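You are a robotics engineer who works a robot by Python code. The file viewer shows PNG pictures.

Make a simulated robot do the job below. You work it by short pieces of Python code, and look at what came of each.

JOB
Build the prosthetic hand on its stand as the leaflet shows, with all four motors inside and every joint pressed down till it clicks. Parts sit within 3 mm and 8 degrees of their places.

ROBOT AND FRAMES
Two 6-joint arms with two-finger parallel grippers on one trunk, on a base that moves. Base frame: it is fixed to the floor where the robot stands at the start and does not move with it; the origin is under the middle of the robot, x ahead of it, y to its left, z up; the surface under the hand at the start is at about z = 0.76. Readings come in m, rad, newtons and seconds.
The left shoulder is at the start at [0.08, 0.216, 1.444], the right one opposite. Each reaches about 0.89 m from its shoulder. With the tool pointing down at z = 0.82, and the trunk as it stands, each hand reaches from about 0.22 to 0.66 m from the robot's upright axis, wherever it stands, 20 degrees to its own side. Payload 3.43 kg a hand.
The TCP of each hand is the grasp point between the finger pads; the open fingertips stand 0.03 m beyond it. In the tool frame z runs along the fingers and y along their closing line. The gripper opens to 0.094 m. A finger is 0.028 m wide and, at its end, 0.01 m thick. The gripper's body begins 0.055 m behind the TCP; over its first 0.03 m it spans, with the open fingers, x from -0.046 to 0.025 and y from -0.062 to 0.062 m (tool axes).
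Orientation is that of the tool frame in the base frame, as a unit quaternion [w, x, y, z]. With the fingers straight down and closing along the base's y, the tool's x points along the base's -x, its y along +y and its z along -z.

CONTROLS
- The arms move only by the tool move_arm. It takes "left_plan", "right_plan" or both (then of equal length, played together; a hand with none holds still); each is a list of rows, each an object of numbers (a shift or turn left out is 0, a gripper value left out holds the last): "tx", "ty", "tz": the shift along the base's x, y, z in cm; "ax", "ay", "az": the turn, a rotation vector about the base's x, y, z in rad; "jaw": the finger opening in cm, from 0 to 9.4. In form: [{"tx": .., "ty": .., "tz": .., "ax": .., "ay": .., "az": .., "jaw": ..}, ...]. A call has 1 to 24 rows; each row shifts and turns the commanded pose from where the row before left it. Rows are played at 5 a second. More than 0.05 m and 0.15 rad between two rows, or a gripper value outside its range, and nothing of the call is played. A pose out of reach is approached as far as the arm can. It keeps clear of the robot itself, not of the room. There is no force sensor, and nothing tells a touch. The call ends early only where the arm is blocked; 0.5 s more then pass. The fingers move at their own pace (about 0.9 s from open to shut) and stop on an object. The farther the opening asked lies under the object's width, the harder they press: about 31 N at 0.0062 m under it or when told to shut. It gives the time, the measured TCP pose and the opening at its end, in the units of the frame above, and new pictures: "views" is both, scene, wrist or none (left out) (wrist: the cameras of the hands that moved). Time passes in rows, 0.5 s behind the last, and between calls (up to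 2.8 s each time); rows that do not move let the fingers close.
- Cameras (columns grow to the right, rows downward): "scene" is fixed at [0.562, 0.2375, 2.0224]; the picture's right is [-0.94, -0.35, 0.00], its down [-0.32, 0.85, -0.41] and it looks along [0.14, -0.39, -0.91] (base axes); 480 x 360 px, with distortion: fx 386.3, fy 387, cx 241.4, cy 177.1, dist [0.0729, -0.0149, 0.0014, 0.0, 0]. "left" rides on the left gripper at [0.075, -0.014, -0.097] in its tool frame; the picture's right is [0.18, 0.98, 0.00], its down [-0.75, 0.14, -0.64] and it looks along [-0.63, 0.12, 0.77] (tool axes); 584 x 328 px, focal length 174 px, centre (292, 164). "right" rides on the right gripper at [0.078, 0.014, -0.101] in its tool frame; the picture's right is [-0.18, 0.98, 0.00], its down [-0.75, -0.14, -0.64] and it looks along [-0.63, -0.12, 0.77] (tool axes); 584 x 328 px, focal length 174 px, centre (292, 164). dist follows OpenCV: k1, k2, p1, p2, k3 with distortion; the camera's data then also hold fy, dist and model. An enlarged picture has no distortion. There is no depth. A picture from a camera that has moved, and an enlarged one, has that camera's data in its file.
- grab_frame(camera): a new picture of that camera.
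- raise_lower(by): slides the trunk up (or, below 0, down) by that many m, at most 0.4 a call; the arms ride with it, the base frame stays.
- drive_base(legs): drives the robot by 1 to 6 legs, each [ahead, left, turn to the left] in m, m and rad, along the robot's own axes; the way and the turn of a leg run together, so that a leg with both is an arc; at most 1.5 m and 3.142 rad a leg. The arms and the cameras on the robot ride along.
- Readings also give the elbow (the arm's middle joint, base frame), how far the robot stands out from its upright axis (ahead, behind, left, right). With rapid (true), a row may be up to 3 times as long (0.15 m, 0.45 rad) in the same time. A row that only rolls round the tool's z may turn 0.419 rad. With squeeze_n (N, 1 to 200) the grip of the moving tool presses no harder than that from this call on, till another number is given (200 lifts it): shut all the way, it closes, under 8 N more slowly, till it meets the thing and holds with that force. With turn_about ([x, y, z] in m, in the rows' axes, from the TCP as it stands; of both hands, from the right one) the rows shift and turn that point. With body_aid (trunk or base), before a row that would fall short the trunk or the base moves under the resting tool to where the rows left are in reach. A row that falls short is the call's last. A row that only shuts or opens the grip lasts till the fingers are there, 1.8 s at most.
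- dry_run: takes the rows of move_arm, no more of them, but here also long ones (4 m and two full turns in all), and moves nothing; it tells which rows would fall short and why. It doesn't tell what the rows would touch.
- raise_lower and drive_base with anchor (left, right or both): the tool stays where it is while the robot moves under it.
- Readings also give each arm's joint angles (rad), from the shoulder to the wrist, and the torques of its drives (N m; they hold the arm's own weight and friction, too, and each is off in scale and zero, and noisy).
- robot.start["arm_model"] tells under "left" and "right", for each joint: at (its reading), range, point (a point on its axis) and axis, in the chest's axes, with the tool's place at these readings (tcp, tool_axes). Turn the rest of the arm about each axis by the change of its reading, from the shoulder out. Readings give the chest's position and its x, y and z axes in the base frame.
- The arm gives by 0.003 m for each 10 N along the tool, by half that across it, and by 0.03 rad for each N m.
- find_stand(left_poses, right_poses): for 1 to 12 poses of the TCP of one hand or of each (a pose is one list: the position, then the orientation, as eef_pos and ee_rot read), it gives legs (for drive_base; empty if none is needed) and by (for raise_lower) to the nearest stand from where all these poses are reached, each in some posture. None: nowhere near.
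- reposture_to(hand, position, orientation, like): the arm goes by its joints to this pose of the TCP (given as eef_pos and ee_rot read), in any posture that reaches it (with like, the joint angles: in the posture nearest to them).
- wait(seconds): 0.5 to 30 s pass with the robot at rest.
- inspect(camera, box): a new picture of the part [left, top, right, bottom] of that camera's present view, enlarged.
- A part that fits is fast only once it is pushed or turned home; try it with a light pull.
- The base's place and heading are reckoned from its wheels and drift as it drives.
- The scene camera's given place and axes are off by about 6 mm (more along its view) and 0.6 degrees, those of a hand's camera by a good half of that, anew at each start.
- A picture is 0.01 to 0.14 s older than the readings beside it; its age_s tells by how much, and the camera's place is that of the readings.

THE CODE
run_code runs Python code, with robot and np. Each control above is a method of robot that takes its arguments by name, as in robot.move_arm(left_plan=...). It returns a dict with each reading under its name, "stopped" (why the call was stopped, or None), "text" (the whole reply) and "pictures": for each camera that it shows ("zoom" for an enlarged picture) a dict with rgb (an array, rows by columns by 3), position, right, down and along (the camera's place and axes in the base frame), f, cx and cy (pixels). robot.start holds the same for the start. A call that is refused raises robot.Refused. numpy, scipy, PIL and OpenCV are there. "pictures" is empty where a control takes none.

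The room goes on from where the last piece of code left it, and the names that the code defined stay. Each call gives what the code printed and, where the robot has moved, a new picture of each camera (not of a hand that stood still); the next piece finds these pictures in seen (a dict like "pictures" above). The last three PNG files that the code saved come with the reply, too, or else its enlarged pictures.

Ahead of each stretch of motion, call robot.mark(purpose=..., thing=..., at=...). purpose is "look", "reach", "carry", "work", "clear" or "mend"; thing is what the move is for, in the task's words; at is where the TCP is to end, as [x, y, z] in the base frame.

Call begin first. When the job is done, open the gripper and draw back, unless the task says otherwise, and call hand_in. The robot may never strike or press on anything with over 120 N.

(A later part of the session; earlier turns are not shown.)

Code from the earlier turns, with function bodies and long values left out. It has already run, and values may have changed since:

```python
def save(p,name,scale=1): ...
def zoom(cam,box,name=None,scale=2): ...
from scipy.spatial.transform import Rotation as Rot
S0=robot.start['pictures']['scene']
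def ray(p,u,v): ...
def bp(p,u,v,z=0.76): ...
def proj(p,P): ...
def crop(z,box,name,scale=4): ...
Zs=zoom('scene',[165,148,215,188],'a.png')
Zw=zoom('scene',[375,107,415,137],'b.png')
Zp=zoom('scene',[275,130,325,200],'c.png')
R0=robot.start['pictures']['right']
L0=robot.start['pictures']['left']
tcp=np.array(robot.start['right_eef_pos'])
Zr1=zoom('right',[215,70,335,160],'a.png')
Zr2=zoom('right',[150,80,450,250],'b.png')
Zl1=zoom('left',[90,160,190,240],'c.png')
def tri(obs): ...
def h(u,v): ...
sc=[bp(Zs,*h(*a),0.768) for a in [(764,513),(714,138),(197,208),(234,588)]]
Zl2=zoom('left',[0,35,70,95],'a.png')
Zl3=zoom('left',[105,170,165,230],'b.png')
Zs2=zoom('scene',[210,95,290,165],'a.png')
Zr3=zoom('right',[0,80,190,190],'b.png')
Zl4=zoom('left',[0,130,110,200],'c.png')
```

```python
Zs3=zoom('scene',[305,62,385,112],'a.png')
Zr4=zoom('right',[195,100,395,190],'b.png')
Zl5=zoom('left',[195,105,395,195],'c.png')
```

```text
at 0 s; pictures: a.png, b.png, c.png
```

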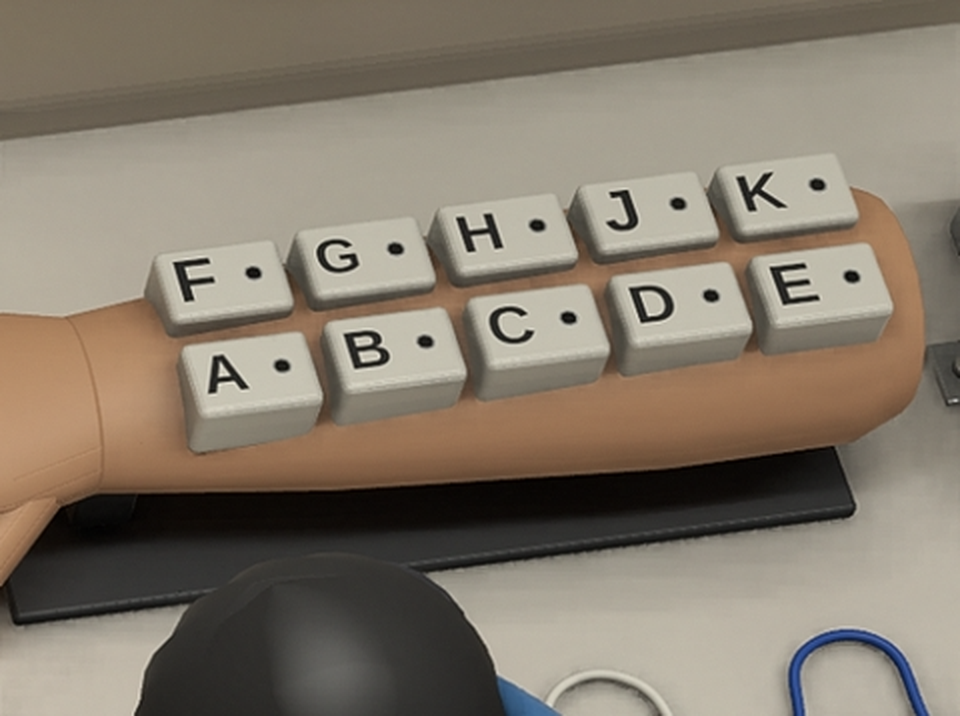

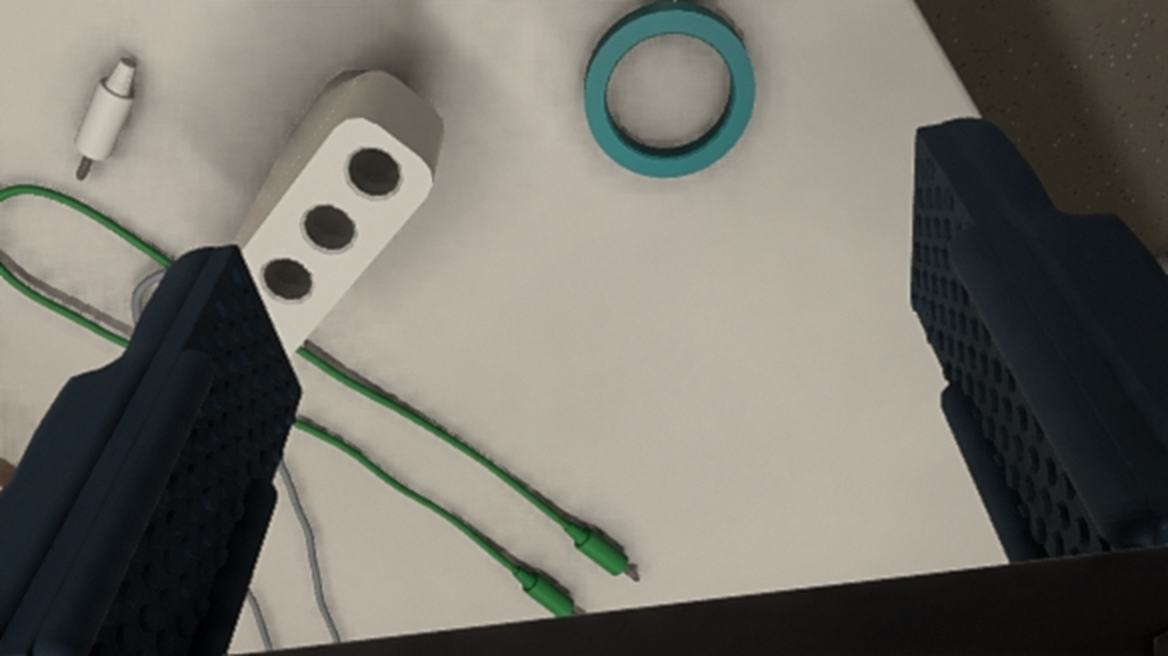

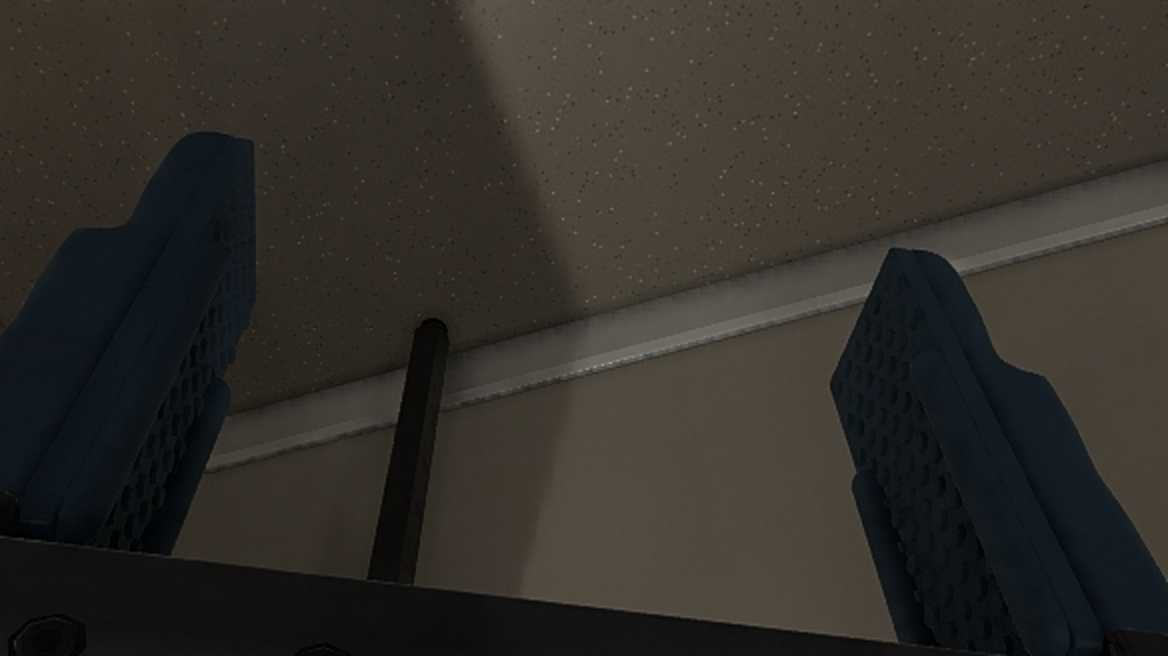

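```python
from scipy.optimize import least_squares
def q2R(q): return Rot.from_quat([q[1],q[2],q[3],q[0]]).as_matrix()
st=robot.start
for hand,Z in (('right',Zr4),('left',Zl5)):
    R=q2R(st[hand+'_ee_rot']);p=np.array(st[hand+'_eef_pos'])
    for c in [(0.014,-0.047,0.03),(-0.014,-0.047,0.03),(0.014,0.047,0.03),(-0.014,0.047,0.03)]:
        print(hand,c,proj(Z,p+R@np.array(c))*2+0.5)
    print('cam in tool',R.T@(Z['position']-p), R.T@Z['right'],R.T@Z['down'],R.T@Z['along'])
# hand-camera check with the fingertip corners on the plane z_tool=0.03
for hand,Z,px in (('right',Zr4,[(237,246),(301,392),(917,128),(911,303)]),('left',Zl5,[(254,141),(255,298),(893,249),(831,384)])):
    R=q2R(st[hand+'_ee_rot']);p=np.array(st[hand+'_eef_pos'])
    for a in px: print(hand,R.T@(bp(Z,*h(*a),p[2]-0.03)-p))
print('pole',bp(Zl5,*h(430,325),0))
for a in [(378,815),(850,745),(1308,672)]: print('leg',bp(S0,a[0]/3,a[1]/3,0))
for a in [(1080,812),(1010,880),(1200,865),(1330,990),(995,945)]: print('base',bp(S0,a[0]/3,a[1]/3,0.2),bp(S0,a[0]/3,a[1]/3,0.3))
```

```text
right (0.014, -0.047, 0.03) [235.5936 252.9863]
right (-0.014, -0.047, 0.03) [302.8707 403.0965]
right (0.014, 0.047, 0.03) [897.6663 137.7878]
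right (-0.014, 0.047, 0.03) [894.1682 311.8552]
cam in tool [ 0.0777  0.0138 -0.1009] [-0.1853  0.9827 -0.0006] [-0.7547 -0.1427 -0.6403] [-0.6294 -0.1181  0.7681]
left (0.014, -0.047, 0.03) [222.355   96.6053]
left (-0.014, -0.047, 0.03) [228.0872 277.5401]
left (0.014, 0.047, 0.03) [907.6877 214.9117]
left (-0.014, 0.047, 0.03) [837.7261 370.4048]
cam in tool [ 0.0747 -0.013  -0.0973] [ 0.183   0.9831 -0.0001] [-0.7544  0.1404 -0.6413] [-0.6304  0.1175  0.7673]
right [ 0.015  -0.0463  0.03  ]
right [-0.0118 -0.0465  0.03  ]
right [0.0149 0.0495 0.03  ]
right [-0.0129  0.0495  0.03  ]
left [ 0.0085 -0.043   0.03  ]
left [-0.0169 -0.0431  0.03  ]
left [0.0084 0.0471 0.03  ]
left [-0.0168  0.0469  0.03  ]
pole [1.2397 0.0779 0.    ]
leg [1.2499 0.0834 0.    ]
leg [ 0.5289 -0.3103  0.    ]
leg [-0.1922 -0.7254  0.    ]
base [ 0.1703 -0.2821  0.2   ] [ 0.1918 -0.2536  0.3   ]
base [ 0.2457 -0.1462  0.2   ] [ 0.2631 -0.1251  0.3   ]
base [-0.0133 -0.2693  0.2   ] [ 0.0183 -0.2414  0.3   ]
base [-0.2133 -0.1638  0.2   ] [-0.1708 -0.1418  0.3   ]
base [ 0.244  -0.0496  0.2   ] [ 0.2615 -0.0338  0.3   ]
at 0 s; pictures: none, as the robot has not moved
```

```python
def camR(p): 
    M=np.stack([p['right'],p['down'],p['along']],1).astype(float)
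    U,_,V=np.linalg.svd(M); return U@V
MOUNT={}
for hand,Z in (('right',R0),('left',L0)):
    R=q2R(st[hand+'_ee_rot']);p=np.array(st[hand+'_eef_pos'])
    MOUNT[hand]=(R.T@camR(Z),R.T@(Z['position']-p))
print(R0['position'].tolist(),L0['position'].tolist(),st['left_eef_pos'],st['left_ee_rot'])
def nrm(p,u,v):
    o,d=ray(p,u,v); c=np.linalg.solve(np.stack([p['right'],p['down'],p['along']],1),d); return c[:2]/c[2]
VIEWS={}; OBS=[]; FOBS=[]; PTS={}; CONS=[]
def addview(vid,cam,p,stand=0): VIEWS[vid]=dict(cam=cam,R=camR(p),p=np.array(p['position'],float),stand=stand)
def addobs(vid,Z,name,u,v,sig=1.0):   # u,v in 2x picture; sig in zoom px
    OBS.append((vid,name,nrm(Z,*h(u,v)),sig/Z['f']))
addview('S','scene',S0);addview('R0','right',R0);addview('L0','left',L0)
addobs('S',Zp,'ring',349,575);addobs('R0',Zr1,'ring',837,254);addobs('L0',Zl2,'ring',308,326,4)
for n,a,b in [('h4',(506,302),(468,353)),('h3',(481,245),(411,423)),('h2',(456,189),(360,487))]:
    addobs('S',Zp,n,*a,0.6);addobs('R0',Zr1,n,*b,0.6)
for n,a,b in [('sFR',(764,513),(579,156)),('sBR',(714,138),(327,226)),('sBL',(197,208),(667,453))]:
    addobs('S',Zs,n,*a);addobs('L0',Zl3,n,*b)
for n,a,b in [('g1',(272,628),(765,320)),('g2',(234,533),(693,377)),('y1',(148,158),(343,526)),('y2',(193,81),(186,502))]:
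    addobs('S',Zs2,n,*a);addobs('L0',Zl4,n,*b,1.5)
addobs('R0',Zr4,'g1',636,578)
for n,a,b in [('A',(282,366),(517,391)),('B',(426,342),(309,293)),('C',(569,318),(65,177)),('F',(253,273),(484,452)),('G',(396,249),(285,363)),('H',(537,226),(51,258))]:
    addobs('S',Zs3,n,*a,0.6);addobs('R0',Zr3,n,*b,0.6)
for hand,Z,px in (('right',Zr4,[(237,246),(301,392),(917,128),(911,303)]),('left',Zl5,[(254,141),(255,298),(893,249),(831,384)])):
    for a,sg in zip(px,[(1,-1),(-1,-1),(1,1),(-1,1)]): FOBS.append((hand,sg,nrm(Z,*h(*a)),1.5/Z['f']))
CONS=[['sFR','sBR','sBL'],['g1','g2','y1','y2'],['h2','h3','h4'],['A','B','C','F','G','H']]
def rv(v): return Rot.from_rotvec(v).as_matrix()
CAL={}
def truecam(V,cal,vid=None):
    e=cal[V['cam']]; R=V['R']@rv(e[3:]); p=V['p']+V['R']@e[:3]
    if V['cam']!='scene':
        if vid is not None and ('v',vid) in cal:
            n=cal[('v',vid)]; R=rv(n[3:])@R; p=p+n[:3]
    else:
        b=cal.get('scene_in_stand')
    if V['cam']!='scene' and V['stand']!=0:
        b=cal[('b',V['stand'])]; Q=rv([0,0,b[2]]); R=Q@R; p=Q@p+[b[0],b[1],0]
    return R,p
def BA(verbose=True,vn=(0.0006,0.0015)):
    names=sorted({o[1] for o in OBS}); hv=[v for v in VIEWS if VIEWS[v]['cam']!='scene' and any(o[0]==v for o in OBS)]
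    stands=sorted({VIEWS[v]['stand'] for v in hv}-{0})
    keys=[('scene',6,[.006,.006,.012,.008,.008,.008]),('left',6,[.003,.003,.005,.005,.005,.005]),('right',6,[.003,.003,.005,.005,.005,.005]),('fing',2,[.001,.0007])]
    keys+=[(('v',v),6,[vn[0]]*3+[vn[1]]*3) for v in hv]+[(('b',s),3,[.03,.03,.03]) for s in stands]
    x0=[];sig=[]
    for k,n,s in keys: x0+=list(CAL.get(k,np.zeros(n))); sig+=s
    nc=len(x0); sig=np.array(sig)
    for n in names:
        if n not in PTS:
            A=np.zeros((3,3));b=np.zeros(3)
            for o in OBS:
                if o[1]==n:
                    V=VIEWS[o[0]];d=V['R']@np.r_[o[2],1];d/=np.linalg.norm(d);M=np.eye(3)-np.outer(d,d);A+=M;b+=M@V['p']
            A[2,2]+=1e-3;b[2]+=1e-3*0.77
            PTS[n]=np.linalg.solve(A,b)
        x0+=list(PTS[n])
    def unpack(x):
        cal={};i=0
        for k,n,s in keys: cal[k]=x[i:i+n];i+=n
        return cal,{n:x[nc+3*j:nc+3*j+3] for j,n in enumerate(names)}
    def res(x,split=False):
        cal,P=unpack(x); r=[]; cams={v:truecam(VIEWS[v],cal,v) for v in {o[0] for o in OBS}}
        for vid,n,xy,s in OBS:
            R,p=cams[vid];c=R.T@(P[n]-p); r.append((c[:2]/c[2]-xy)/s)
        rf=[]
        for hand,sg,xy,s in FOBS:
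            Rm,pm=MOUNT[hand];e=cal[hand];R=Rm@rv(e[3:]);p=pm+Rm@e[:3]
            c=R.T@(np.array([sg[0]*(0.0135+cal['fing'][0]),sg[1]*0.047,0.03+cal['fing'][1]])-p); rf.append((c[:2]/c[2]-xy)/s)
        rc=[]
        for g in CONS:
            zz=np.array([P[n][2] for n in g if n in P]); rc+=list((zz-zz.mean())/0.0002)
        if split: return r,rf,rc
        return np.r_[np.ravel(r),np.ravel(rf),rc,x[:nc]/sig]
    sol=least_squares(res,np.array(x0),x_scale=0.001,loss='soft_l1',f_scale=2.0)
    cal,P=unpack(sol.x); CAL.update(cal); PTS.update(P)
    cov=np.linalg.pinv(sol.jac.T@sol.jac); sd=np.sqrt(np.diag(cov)); sdc,sdP=unpack(sd)
    if verbose:
        r,rf,rc=res(sol.x,True)
        print('cost',sol.cost,'bad',[(o[0],o[1],np.round(q,1).tolist()) for o,q in zip(OBS,r) if np.abs(q).max()>2.5],'fing',np.round(np.abs(rf).max(),1))
        for k,n,s in keys: print(k,np.round(cal[k]*1000,1),'+-',np.round(sdc[k]*1000,1) if not isinstance(k,tuple) else '')
    return sdP
sdP=BA()
for n in PTS: print(n,PTS[n],np.round(sdP[n]*1000,1))
```

```text
[0.4476, -0.3227, 1.0962] [0.4516, 0.1112, 1.093] [0.5263, 0.1243, 0.9957] [0.0, -0.001, 1.0, 0.0]
cost 19.15015670940736 bad [] fing 1.3
scene [-0.1  3.   3.9 -2.3  7.9  2.2] +- [5.  4.9 4.9 3.8 3.9 3.2]
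left [-1.1 -2.5 -9.5 -0.1 -0.1 -0.6] +- [0.5 0.8 0.9 3.7 2.6 2.4]
right [ -2.1  -0.9   3.8 -11.8   5.4   1.7] +- [0.7 0.8 0.8 4.7 4.2 3.1]
fing [-0.2 -0.1] +- [0.2 0.7]
('v', 'R0') [ 0.1 -0.  -0.   0.6 -0.9 -0.2] +- 
('v', 'L0') [-0.1  0.   0.1  0.  -0.   0.1] +- 
A [ 0.5584 -0.7207  0.8299] [1.7 2.8 3. ]
B [ 0.519  -0.7456  0.83  ] [1.7 2.9 3. ]
C [ 0.4795 -0.7706  0.8301] [1.7 3.1 3. ]
F [ 0.5761 -0.7524  0.8299] [1.8 3.  3. ]
G [ 0.5367 -0.7771  0.83  ] [1.8 3.1 3. ]
H [ 0.497  -0.802   0.8301] [1.8 3.3 3. ]
g1 [ 0.8163 -0.3563  0.7648] [2.1 1.8 2.4]
g2 [ 0.8423 -0.3868  0.7648] [2.2 2.  2.4]
h2 [ 0.5915 -0.4335  0.8338] [1.4 1.2 1.9]
h3 [ 0.5776 -0.416   0.8338] [1.3 1.1 1.9]
h4 [ 0.5636 -0.3981  0.8338] [1.2 1.  1.9]
ring [ 0.5842 -0.314   0.7682] [1.3 1.2 2. ]
sBL [ 0.9981 -0.2727  0.7684] [2.9 2.  2.3]
sBR [ 0.9066 -0.3236  0.7684] [2.4 2.  2.3]
sFR [ 0.8657 -0.2497  0.7684] [2.2 1.7 2.3]
y1 [ 0.9294 -0.5249  0.7648] [2.6 2.7 2.4]
y2 [ 0.9261 -0.5629  0.7648] [2.6 2.9 2.4]
at 0 s; pictures: none, as the robot has not moved
```

```python
def fix(p,cam,stand=0,vid=None):
    V=dict(cam=cam,R=camR(p),p=np.array(p['position'],float),stand=stand)
    R,pos=truecam(V,CAL,vid); q=dict(p); q.update(position=pos,right=R[:,0],down=R[:,1],along=R[:,2]); return q
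TH=np.radians(-60.95); RT=rv([0,0,TH])
def toT(P): return np.asarray(P)@RT
def frT(P): return np.asarray(P)@RT.T
T1=zoom('scene',[76,165,120,198],'a.png')
T2=zoom('scene',[76,190,120,223],'b.png')
T3=zoom('scene',[116,160,160,193],'c.png')
```

```text
at 0 s; pictures: a.png, b.png, c.png
```

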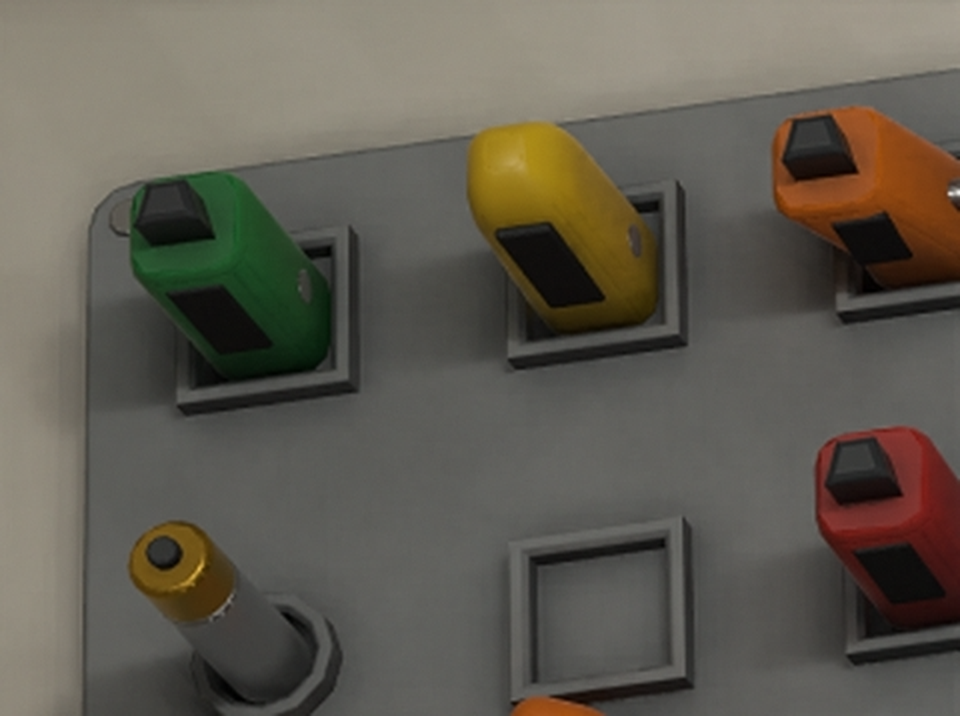

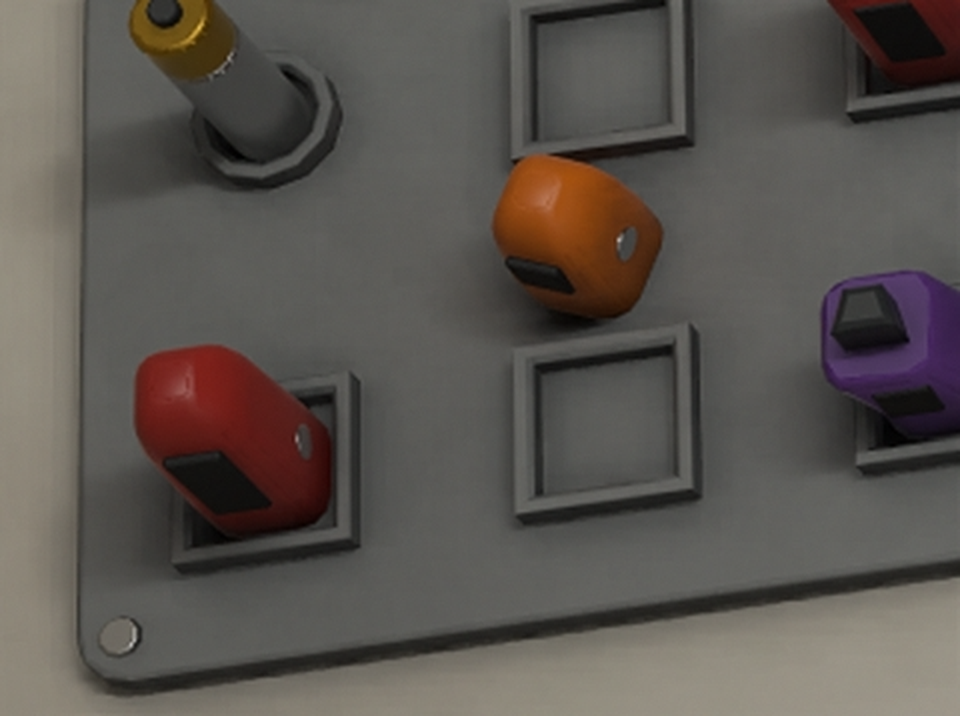

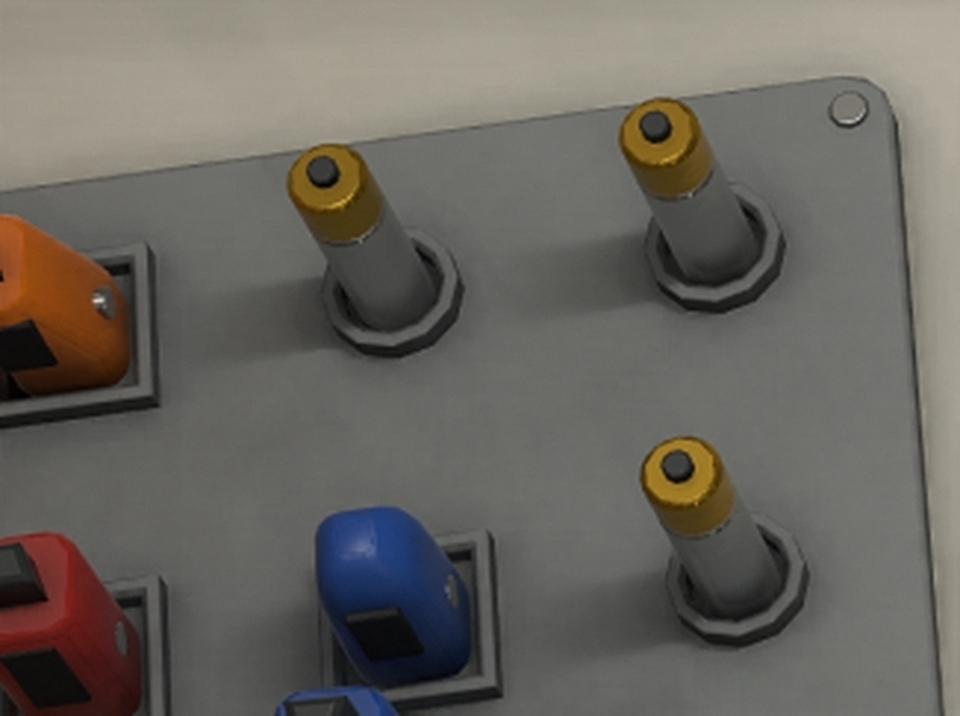

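```python
T4=zoom('scene',[116,182,160,215],'a.png')
Zb=zoom('scene',[395,148,435,178],'b.png')
Zp2=zoom('scene',[280,135,320,175],'c.png')
```

```text
at 0 s; pictures: a.png, b.png, c.png
```

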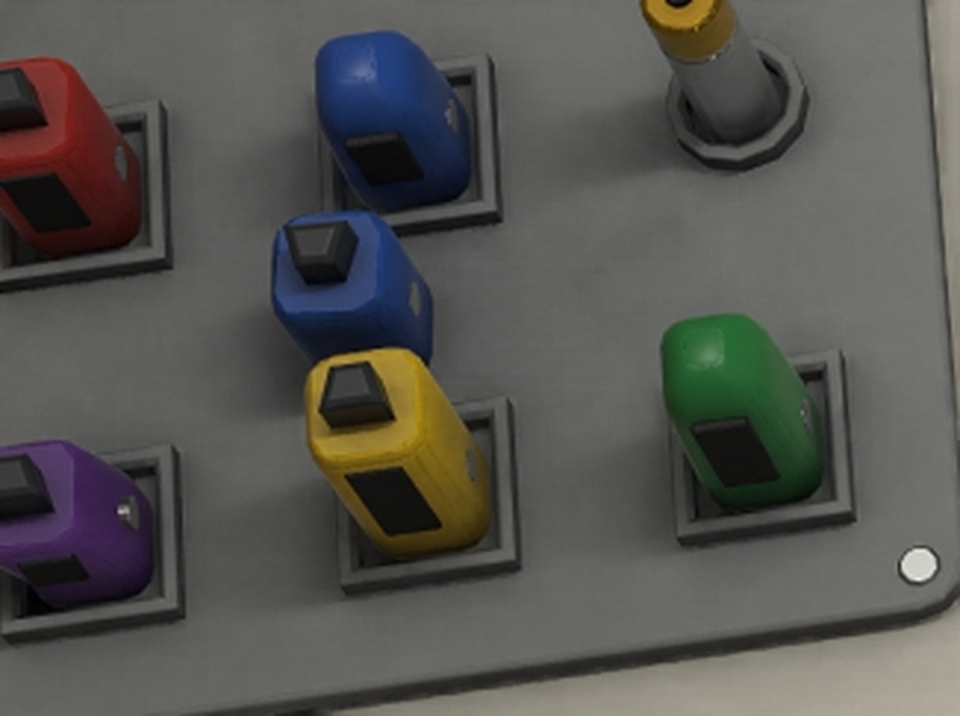

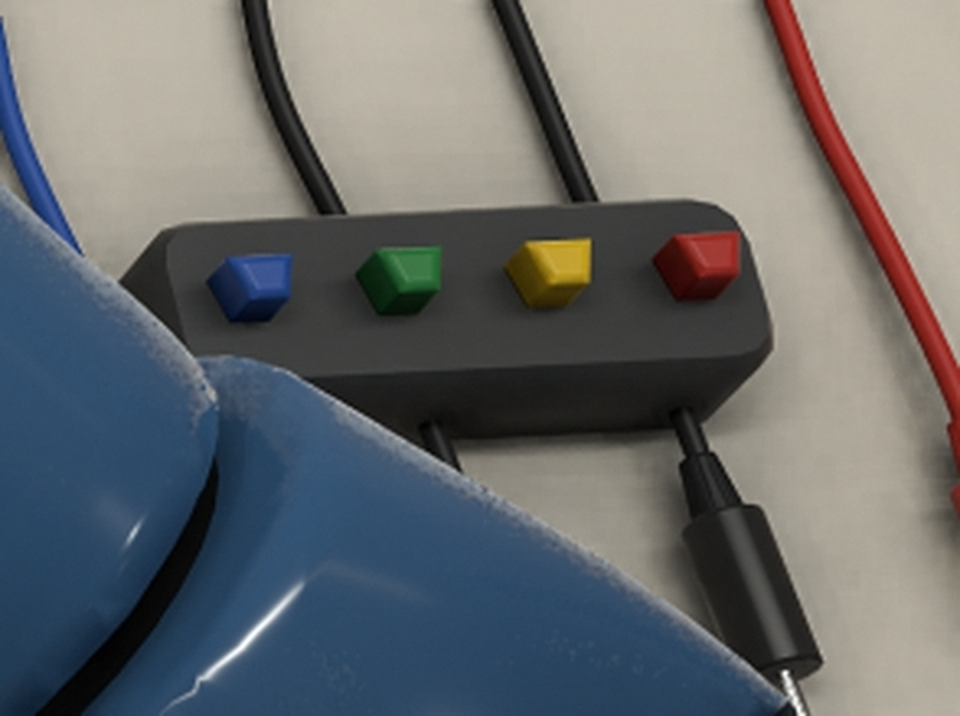

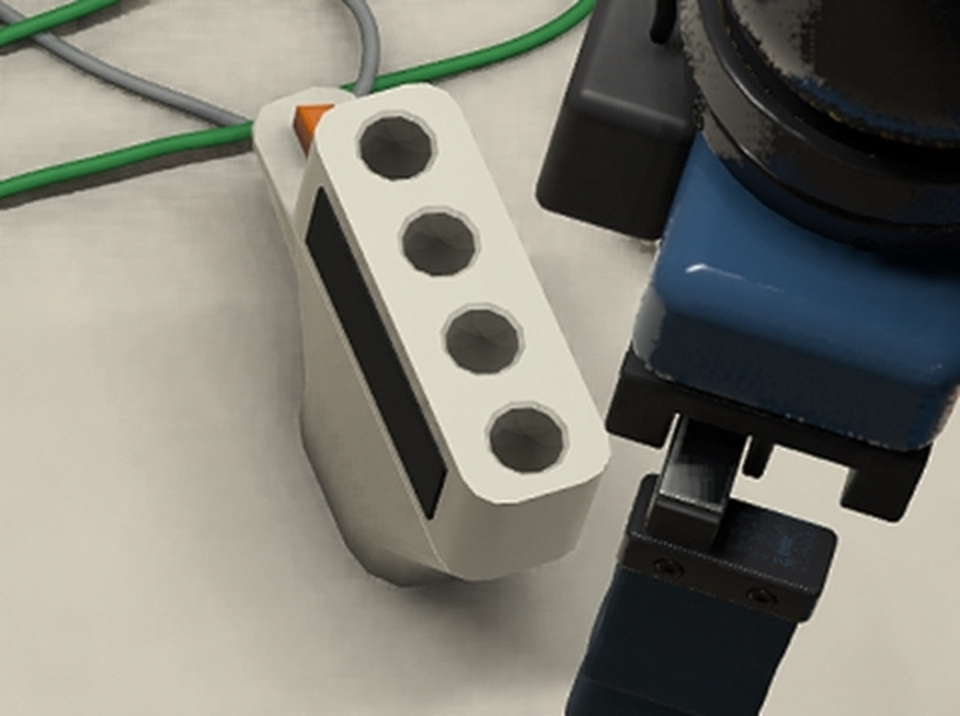

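```python
def bT(Z,u,v,z,cam='scene',stand=0,vid=None): return toT(bp(fix(Z,cam,stand,vid),*h(u,v),z))
def hT(Z,u,v,xy,cam='scene',stand=0,vid=None):
    o,d=ray(fix(Z,cam,stand,vid),*h(u,v));o=toT(o);d=toT(d)
    t=np.dot(np.array(xy)-o[:2],d[:2])/np.dot(d[:2],d[:2]); P=o+t*d; return P
scT=np.array([bT(Zs,*a,0.7684) for a in [(764,513),(714,138),(197,208),(234,588)]]); C=scT.mean(0)
print(scT,C)
print('step top',hT(Zs,463,297,C[:2]),'boss top',hT(Zs,469,318,C[:2]),'pegtop',hT(Zs,454,263,C[:2]))
for nm,z,pts in [('step',0.801,[(364,297),(563,297)]),('boss',0.79,[(321,318),(617,318)]),('pegtop',0.813,[(421,236),(481,231),(502,287),(413,297)]),('pegbase',0.801,[(408,335),(520,319)])]:
    print(nm,[np.round((bT(Zs,*a,z)-C)[:2]*1000,1) for a in pts])
print('ring',toT(PTS['ring']),[bT(Zp,*a,0.769) for a in [(268,575),(431,575),(288,577),(408,575)]])
print('holes',[bT(Zp2,*a,0.8338) for a in [(398,146),(440,242),(483,340),(528,438)]])
print('palm edge',[bT(Zp2,*a,0.8338) for a in [(315,160),(462,478),(455,100),(607,450),(375,95),(550,497),(359,146),(438,146)]])
print('tray screws',bT(T2,118,636,0.7655),bT(T4,918,564,0.7655),bT(T3,847,108,0.7655))
print('slot A',[bT(T1,*a,0.768) for a in [(510,543),(684,517),(688,677)]])
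print('slot B',[bT(T2,*a,0.768) for a in [(514,349),(692,323),(696,485),(517,511)]])
print('wrist',[bT(Zw,*a,0.788) for a in [(297,300),(628,340),(430,182),(490,462),(462,322)]])
print('wrist bottom',[bT(Zw,*a,0.76) for a in [(247,380),(440,540)]])
print('wrist peg',[bT(Zw,*a,0.80) for a in [(484,208),(550,273),(513,315),(428,287)]])
print('bar pegs',[bT(Zb,*a,0.79) for a in [(267,272),(417,264),(567,256),(715,249)]])
print('bar top',[bT(Zb,*a,0.782) for a in [(185,224),(700,201),(340,376),(740,356),(168,250),(770,320)]],'bottom',[bT(Zb,*a,0.76) for a in [(470,436),(660,430)]])
```

```text
[[0.6387 0.6355 0.7684]
 [0.7229 0.6356 0.7684]
 [0.7231 0.7402 0.7684]
 [0.6386 0.7402 0.7684]] [0.6808 0.6878 0.7684]
step top [0.6809 0.6875 0.7965] boss top [0.6809 0.6874 0.787 ] pegtop [0.6809 0.6875 0.8114]
step [array([ 0.7, 18.4]), array([ -5.2, -19.9])]
boss [array([ 3. , 28.1]), array([ -5.9, -29.3])]
pegtop [array([6. , 5.2]), array([ 5.3, -6.3]), array([-7.3, -9.1]), array([-6.8,  8.1])]
pegbase [array([-8.8, 10.7]), array([ -8.7, -11.1])]
ring [0.5582 0.3582 0.7682] [array([0.5627, 0.3859, 0.769 ]), array([0.5541, 0.3308, 0.769 ]), array([0.5609, 0.3793, 0.769 ]), array([0.5553, 0.3386, 0.769 ])]
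holes [array([0.6881, 0.3098, 0.8338]), array([0.6661, 0.3063, 0.8338]), array([0.6439, 0.3027, 0.8338]), array([0.622 , 0.2987, 0.8338])]
palm edge [array([0.6875, 0.3264, 0.8338]), array([0.6155, 0.3131, 0.8338]), array([0.6965, 0.2966, 0.8338]), array([0.6171, 0.2844, 0.8338]), array([0.7   , 0.3118, 0.8338]), array([0.609 , 0.2974, 0.8338]), array([0.6893, 0.3173, 0.8338]), array([0.6869, 0.3021, 0.8338])]
tray screws [0.5482 1.0646 0.7655] [0.5486 0.8093 0.7655] [0.7135 0.8096 0.7655]
slot A [array([0.6448, 1.0033, 0.768 ]), array([0.6451, 0.976 , 0.768 ]), array([0.6174, 0.9758, 0.768 ])]
slot B [array([0.5853, 1.0031, 0.768 ]), array([0.5854, 0.9755, 0.768 ]), array([0.5583, 0.9754, 0.768 ]), array([0.5583, 1.0029, 0.768 ])]
wrist [array([ 0.757 , -0.0572,  0.788 ]), array([ 0.7421, -0.106 ,  0.788 ]), array([ 0.7747, -0.0846,  0.788 ]), array([ 0.7241, -0.0777,  0.788 ]), array([ 0.7492, -0.0814,  0.788 ])]
wrist bottom [array([ 0.7596, -0.0599,  0.76  ]), array([ 0.7266, -0.081 ,  0.76  ])]
wrist peg [array([ 0.762 , -0.0846,  0.8   ]), array([ 0.749, -0.091,  0.8  ]), array([ 0.7425, -0.0829,  0.8   ]), array([ 0.7494, -0.0715,  0.8   ])]
bar pegs [array([ 0.5871, -0.0701,  0.79  ]), array([ 0.5849, -0.0925,  0.79  ]), array([ 0.5828, -0.1148,  0.79  ]), array([ 0.5806, -0.1369,  0.79  ])]
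bar top [array([ 0.6  , -0.065,  0.782]), array([ 0.592 , -0.1423,  0.782 ]), array([ 0.5723, -0.0796,  0.782 ]), array([ 0.5664, -0.1393,  0.782 ]), array([ 0.5963, -0.0611,  0.782 ]), array([ 0.5714, -0.1458,  0.782 ])] bottom [array([ 0.5687, -0.1078,  0.76  ]), array([ 0.5653, -0.1364,  0.76  ])]
at 0 s; pictures: none, as the robot has not moved
```

```python
def arcleg(dx,dy,th):
    if abs(th)<1e-6: return [dx,dy,0.0]
    V=np.array([[np.sin(th),-(1-np.cos(th))],[1-np.cos(th),np.sin(th)]])/th
    v=np.linalg.solve(V,[dx,dy]); return [float(v[0]),float(v[1]),float(th)]
def brief(r):
    for k in ('t','stopped','robot x, y, heading','chest position','stands out'):
        if k in r: print(k,r[k],end='; ')
    print()
    for hd in ('left','right'):
        if hd+'_eef_pos' in r: print(hd,toT(r[hd+'_eef_pos']),r[hd+'_ee_rot'],r[hd+'_opening'],r[hd+'_joint angles'],r[hd+'_joint torques'])
g=frT([0.175,0.15,0])
leg=arcleg(g[0],g[1],TH-0.002); print(leg)
robot.mark(purpose='reach',thing='ring and wrist piece',at=frT([0.70,0.275,0.995]).tolist())
r=robot.drive_base(legs=[leg]); brief(r); print(toT([*r['robot x, y, heading'][:2],0])); print(r['text'])
```

```text
[0.23796105910905088, 0.04274559738717826, -1.0657781790905438]
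t 3.3; stopped None; robot x, y, heading [0.2111, -0.0793, -1.085]; chest position [0.2135, -0.0787, 1.4434]; stands out [0.572, 0.387, 0.37, 0.398]; 
left [0.7012 0.2624 0.9969] [0.0, 0.515, 0.857, 0.0] 0.0941 [-0.201, 0.316, 0.0, 1.656, 0.0, -1.974, 0.201] [0.52, 11.1, 0.45, 9.5, -0.03, -0.01, 0.04]
right [ 0.6911 -0.1983  0.9959] [-0.001, 0.515, 0.857, 0.0] 0.0941 [0.264, 0.333, 0.0, 1.632, 0.0, -1.965, -0.264] [-0.12, 12.64, -0.33, 7.26, -0.1, -0.05, 0.05]
[0.1718 0.146  0.    ]
t: 3.3
left_eef_pos: [0.5699, -0.4856, 0.9969]
left_ee_rot: [0.0, 0.515, 0.857, 0.0]
left_opening: 0.0941
left_joint angles: [-0.201, 0.316, 0.0, 1.656, 0.0, -1.974, 0.201]
left_joint torques: [0.52, 11.1, 0.45, 9.5, -0.03, -0.01, 0.04]
left_elbow: [0.4846, -0.1886, 1.1119]
right_eef_pos: [0.1622, -0.7005, 0.9959]
right_ee_rot: [-0.001, 0.515, 0.857, 0.0]
right_opening: 0.0941
right_joint angles: [0.264, 0.333, 0.0, 1.632, 0.0, -1.965, -0.264]
right_joint torques: [-0.12, 12.64, -0.33, 7.26, -0.1, -0.05, 0.05]
right_elbow: [0.094, -0.4011, 1.117]
trunk travel left (down, up): [-0.775, 0.065]
robot x, y, heading: [0.2111, -0.0793, -1.085]
stands out: [0.572, 0.387, 0.37, 0.398]
chest position: [0.2135, -0.0787, 1.4434]
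chest axes: [[0.4689, -0.8832, 0.0007], [0.8832, 0.4689, -0.0003], [0.0, 0.0007, 1.0]]
at 3 s; pictures: scene, right, left
```

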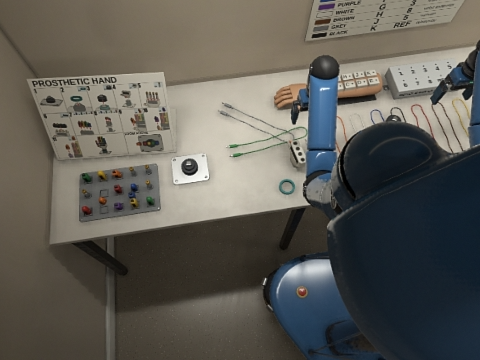

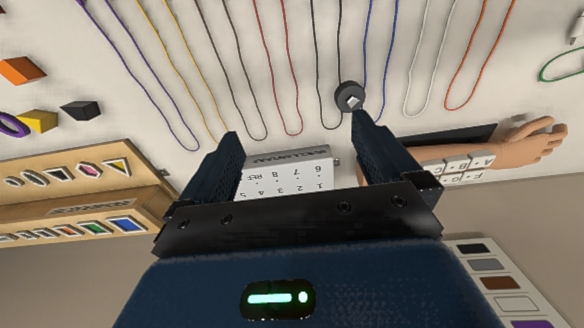

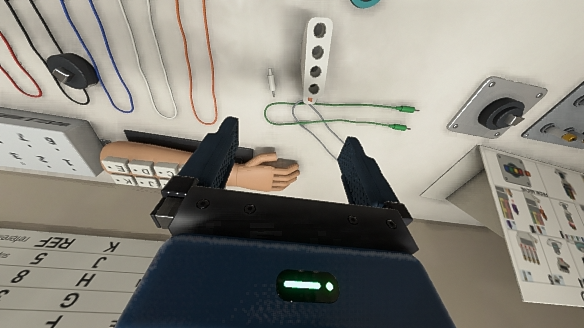

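```python
A0=dict(seen); rA=r
for hand in ('left','right'):
    R=q2R(r[hand+'_ee_rot']);p=np.array(r[hand+'_eef_pos']);Z=A0[hand]
    print(hand,R.T@(Z['position']-p),MOUNT[hand][1],Rot.from_matrix((R.T@camR(Z)).T@MOUNT[hand][0]).as_rotvec())
La1=zoom('left',[260,10,430,135],'a.png')
La2=zoom('left',[440,70,560,145],'b.png')
La3=zoom('left',[30,45,120,100],'c.png')
```

```text
left [ 0.0756 -0.0128 -0.0963] [ 0.0747 -0.013  -0.0973] [ 0.002  -0.0012  0.0004]
right [ 0.0775  0.014  -0.1014] [ 0.0777  0.0138 -0.1009] [ 0.0044 -0.0007  0.0006]
at 3 s; pictures: a.png, b.png, c.png
```

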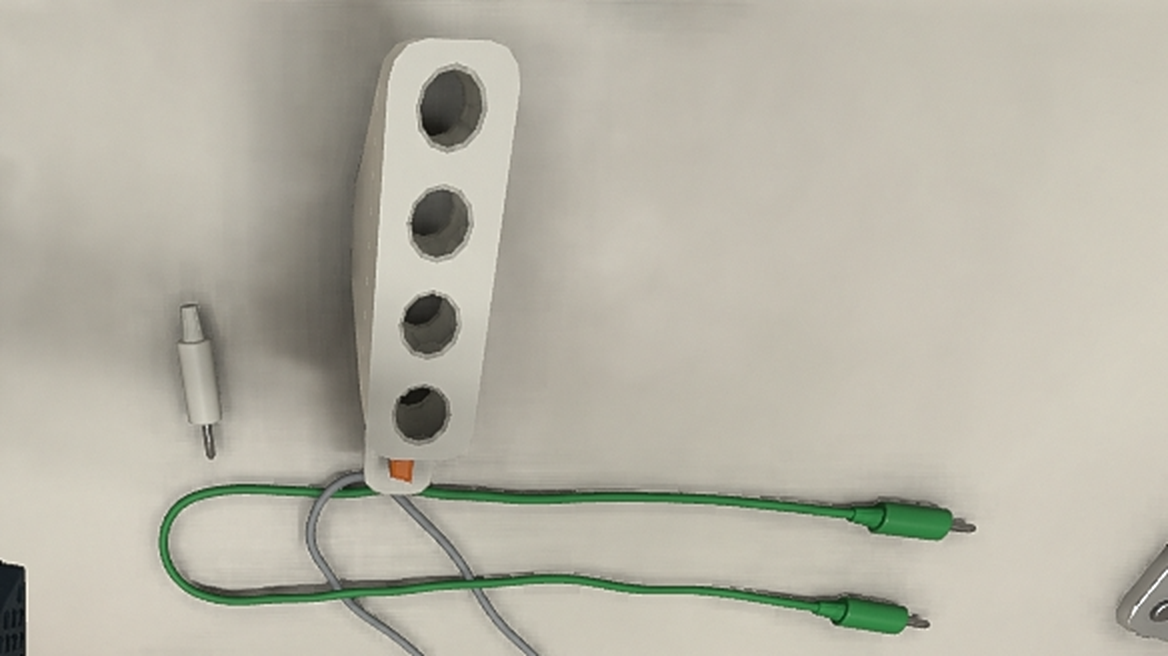

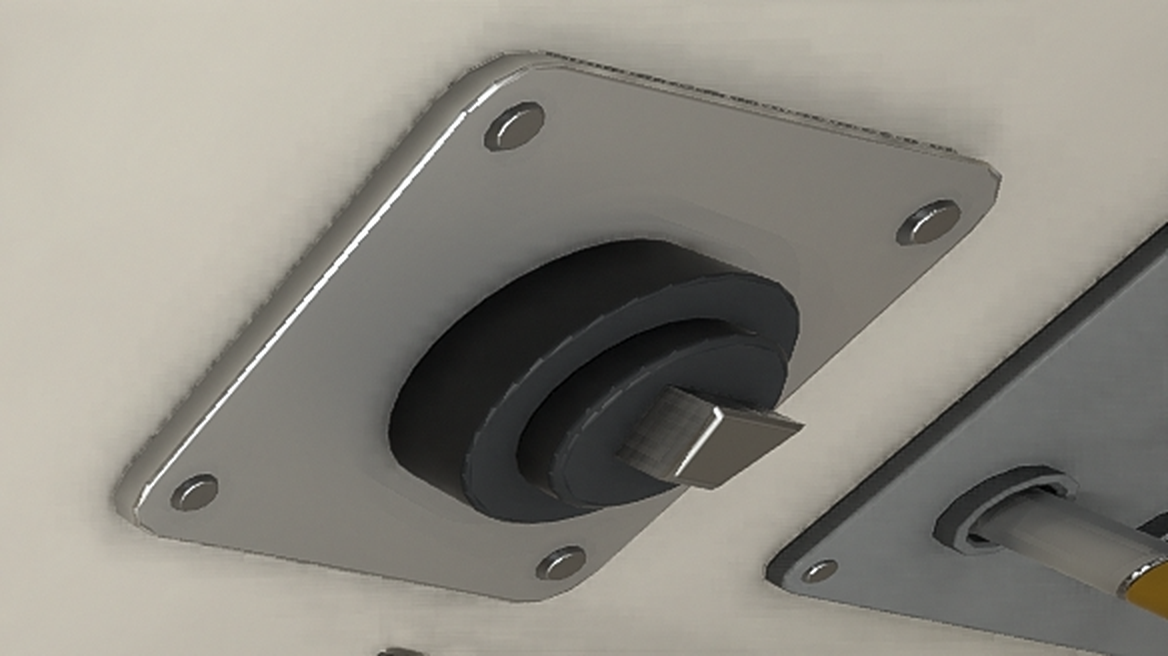

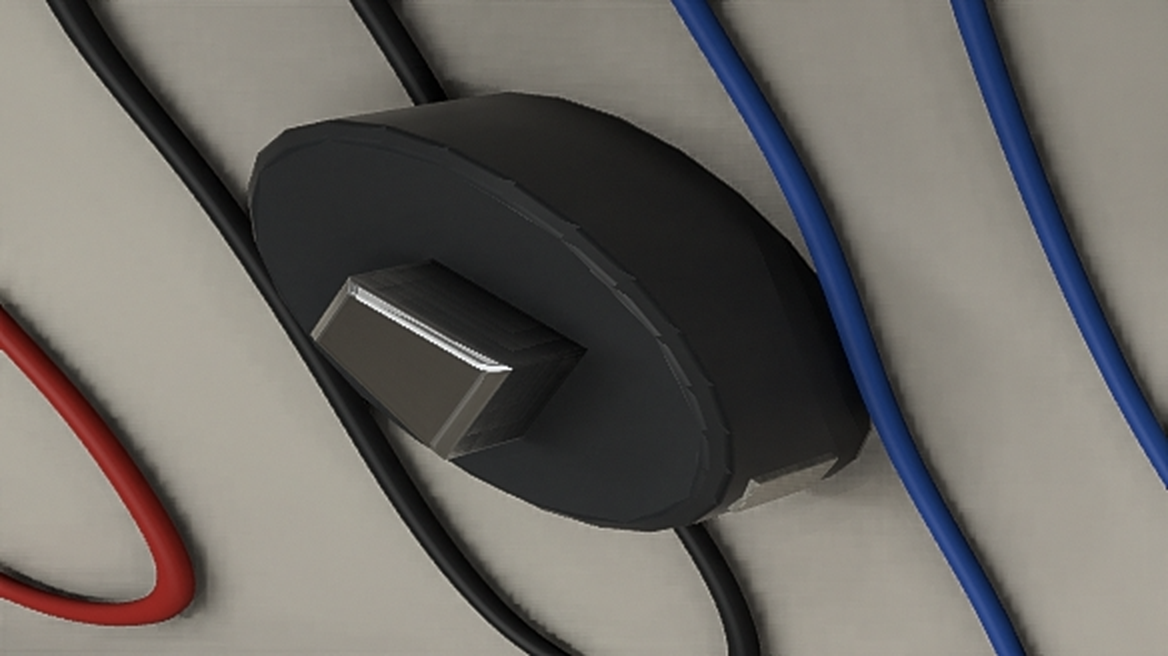

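```python
Ra1=zoom('right',[310,75,390,120],'a.png')
Ra2=zoom('right',[410,140,510,196],'b.png')
La4=zoom('left',[95,145,195,201],'c.png')
```

```text
at 3 s; pictures: a.png, b.png, c.png
```

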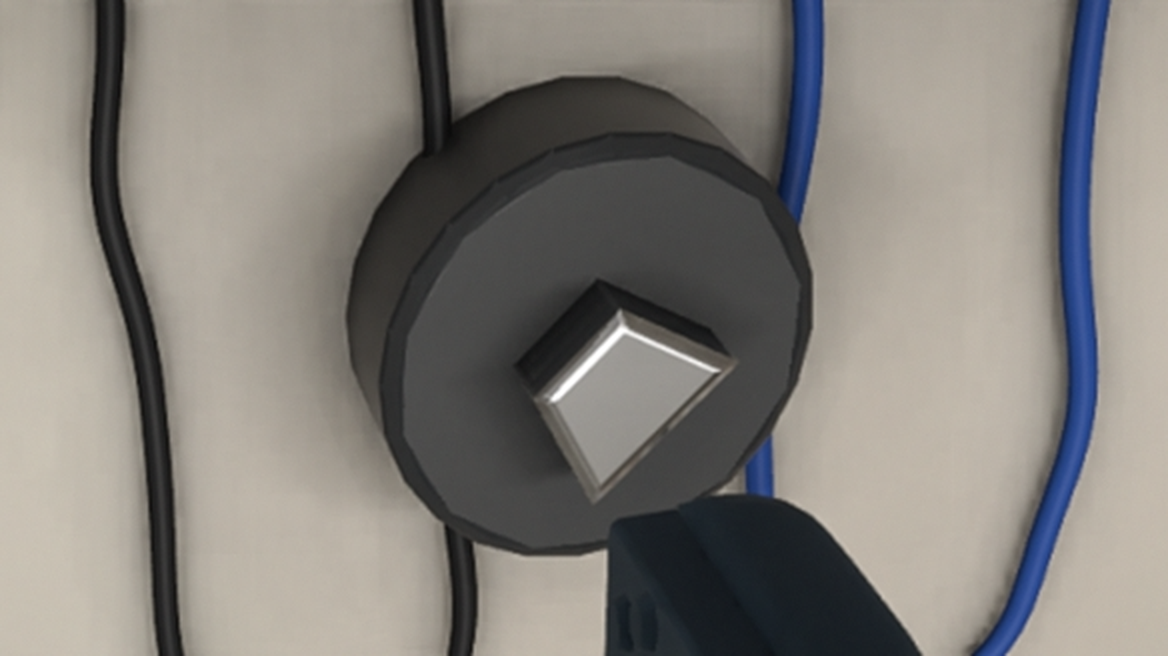

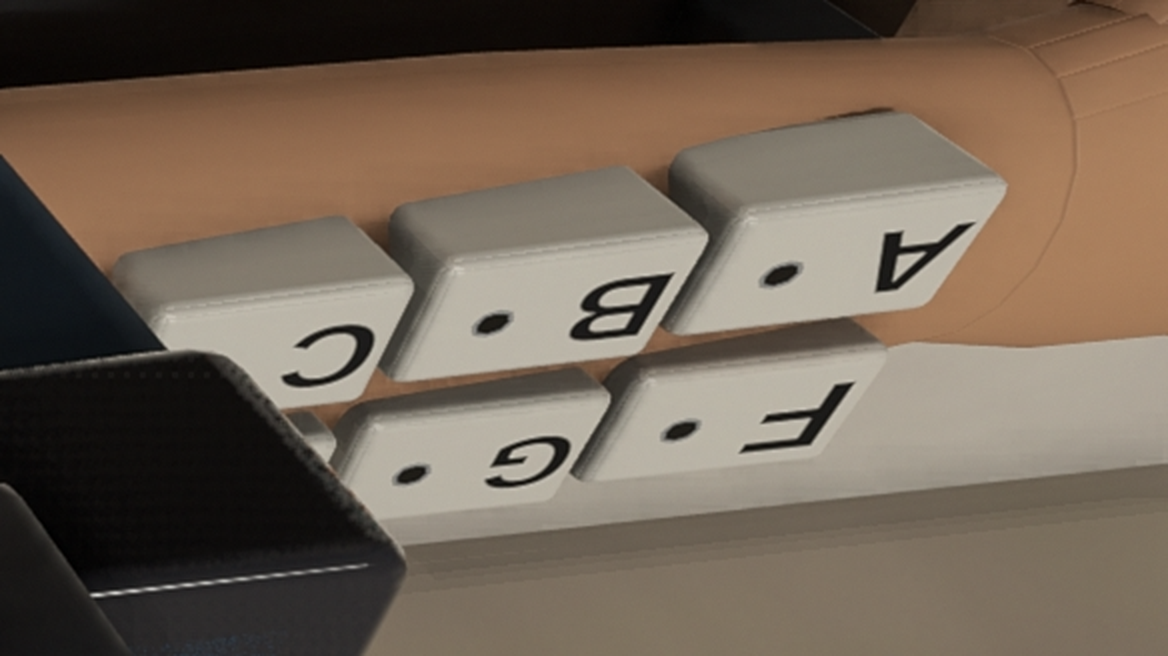

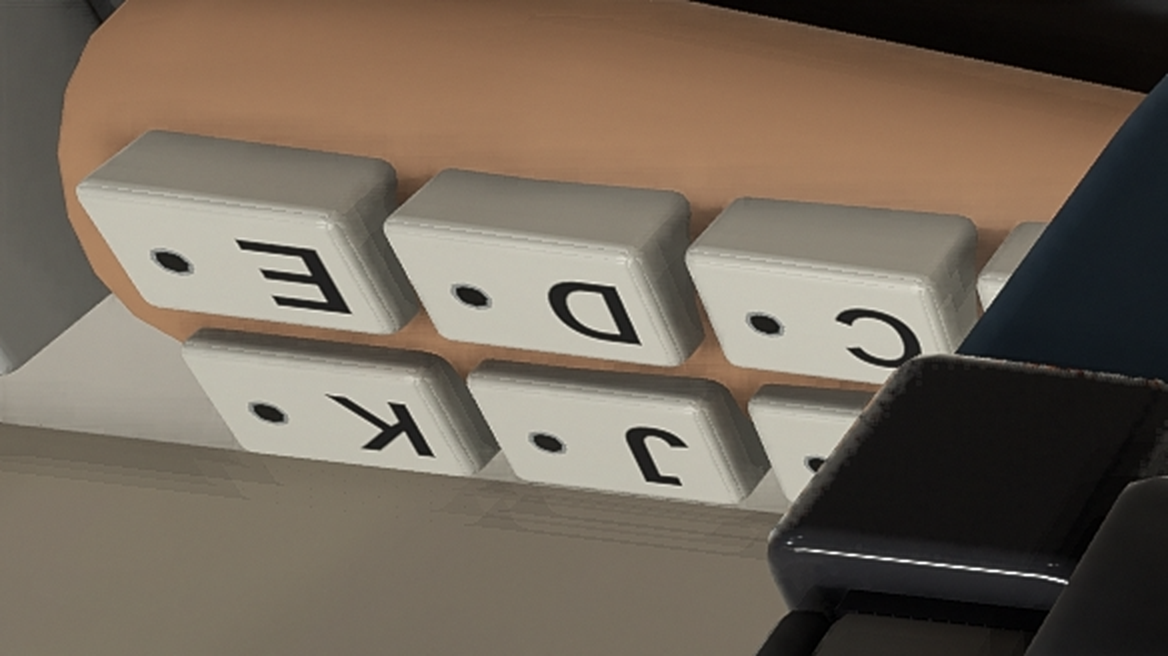

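```python
addview('LA','left',A0['left'],1);addview('RA','right',A0['right'],1)
for n,a in [('h4',(451,107)),('h3',(440,223)),('h2',(430,324)),('h1',(421,413))]: addobs('LA',La1,n,*a,0.7)
addobs('S',Zp2,'h1',398,146,1.0)
addobs('LA',La1,'g1',974,528);addobs('LA',La1,'g2',928,625)
for n,a in [('sFR',(520,127)),('sFL',(935,223)),('sBL',(565,565)),('sBR',(199,494)),('tBR',(822,572))]: addobs('LA',La2,n,*a)
addobs('S',Zs,'sFL',234,588);addobs('S',T3,'tBR',847,108)
for n,a,b,c in [('w1',(738,362),(512,368),(412,293)),('w2',(595,503),(447,460),(484,202)),('w3',(622,309),(350,277),(516,324)),('w4',(533,398),(311,338),(557,273))]:
    addobs('RA',Ra1,n,*a,1.5);addobs('LA',La3,n,*b,2);addobs('S',Zw,n,*c,2)
for n,a in [('A',(781,274)),('B',(492,323)),('F',(680,431)),('G',(412,474))]: addobs('RA',Ra2,n,*a,0.7)
for n,a in [('E',(172,262)),('D',(471,296)),('C',(765,324)),('K',(268,412)),('J',(547,443))]: addobs('LA',La4,n,*a,0.7)
for n,a in [('D',(711,296)),('E',(851,277)),('J',(679,204)),('K',(817,185))]: addobs('S',Zs3,n,*a,0.6)
CONS=[['sFR','sBR','sBL','sFL'],['g1','g2','y1','y2'],['h1','h2','h3','h4'],list('ABCDEFGHJK'),['w1','w2','w3','w4']]
sdP=BA()
for n in PTS: print(n,toT(PTS[n]),np.round(sdP[n]*1000,1))
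```

```text
cost 74.75797361415871 bad [('R0', 'C', [1.6, -2.7])] fing 1.6
scene [ 3.   4.1  3.6 -0.8  5.9  1.1] +- [3.5 3.9 3.5 3.  2.7 2.6]
left [-1.3 -2.2 -8.9  2.5  0.7  1.4] +- [0.4 0.7 0.9 2.8 1.9 1.8]
right [-1.4 -0.6  3.5 -9.7  3.2 -9.8] +- [0.4 0.8 0.8 4.  2.3 2.1]
fing [-0.2 -0.1] +- [0.2 0.7]
('v', 'R0') [ 0.1  0.1  0.2 -1.2 -1.6 -0.4] +- 
('v', 'L0') [-0.  -0.2  0.4 -1.4 -1.5  0.2] +- 
('v', 'LA') [ 0.4 -0.3 -0.5  2.2 -0.7 -0.4] +- 
('v', 'RA') [-0.4  0.3 -0.1  1.3  0.   1.8] +- 
('b', 1) [ 2.9 -5.1 23.6] +- 
A [0.8968 0.1409 0.8386] [1.5 1.7 1.3]
B [0.8981 0.0962 0.8403] [1.5 1.7 1.3]
C [0.9009 0.0499 0.84  ] [1.5 1.8 1.3]
F [0.9327 0.1412 0.839 ] [1.5 1.8 1.3]
G [0.9338 0.0967 0.8406] [1.6 1.8 1.3]
H [0.9371 0.0499 0.84  ] [1.6 2.  1.3]
g1 [0.709  0.5403 0.7638] [1.7 1.2 1.5]
g2 [0.7489 0.5482 0.7638] [1.8 1.4 1.5]
h2 [0.667  0.3063 0.835 ] [1.2 1.  1.5]
h3 [0.6449 0.3025 0.8349] [1.1 1.  1.5]
h4 [0.6226 0.2988 0.8349] [1.1 0.9 1.5]
ring [0.5596 0.3573 0.7669] [1.2 0.9 1.7]
sBL [0.7242 0.74   0.7677] [2.3 1.5 1.5]
sBR [0.7243 0.6351 0.7677] [1.9 1.4 1.5]
sFR [0.6397 0.6352 0.7677] [1.8 1.2 1.5]
y1 [0.9122 0.5574 0.7638] [2.2 1.9 1.5]
y2 [0.944  0.5361 0.7638] [2.2 2.  1.5]
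D [0.9024 0.0036 0.8399] [1.6 1.9 1.3]
E [ 0.903  -0.0419  0.84  ] [1.7 2.  1.3]
J [0.9385 0.0037 0.8399] [1.7 2.  1.3]
K [ 0.9389 -0.0418  0.84  ] [1.7 2.1 1.3]
h1 [0.6887 0.3097 0.8349] [1.2 1.1 1.5]
sFL [0.6394 0.74   0.7678] [2.2 1.4 1.5]
tBR [0.7145 0.8096 0.7649] [2.5 1.6 1.7]
w1 [ 0.7548 -0.0732  0.7918] [1.4 1.5 1.4]
w2 [ 0.7696 -0.0892  0.7918] [1.5 1.5 1.4]
w3 [ 0.7463 -0.0871  0.7919] [1.4 1.5 1.4]
w4 [ 0.7553 -0.0969  0.7918] [1.5 1.5 1.5]
at 3 s; pictures: none, as the robot has not moved
```

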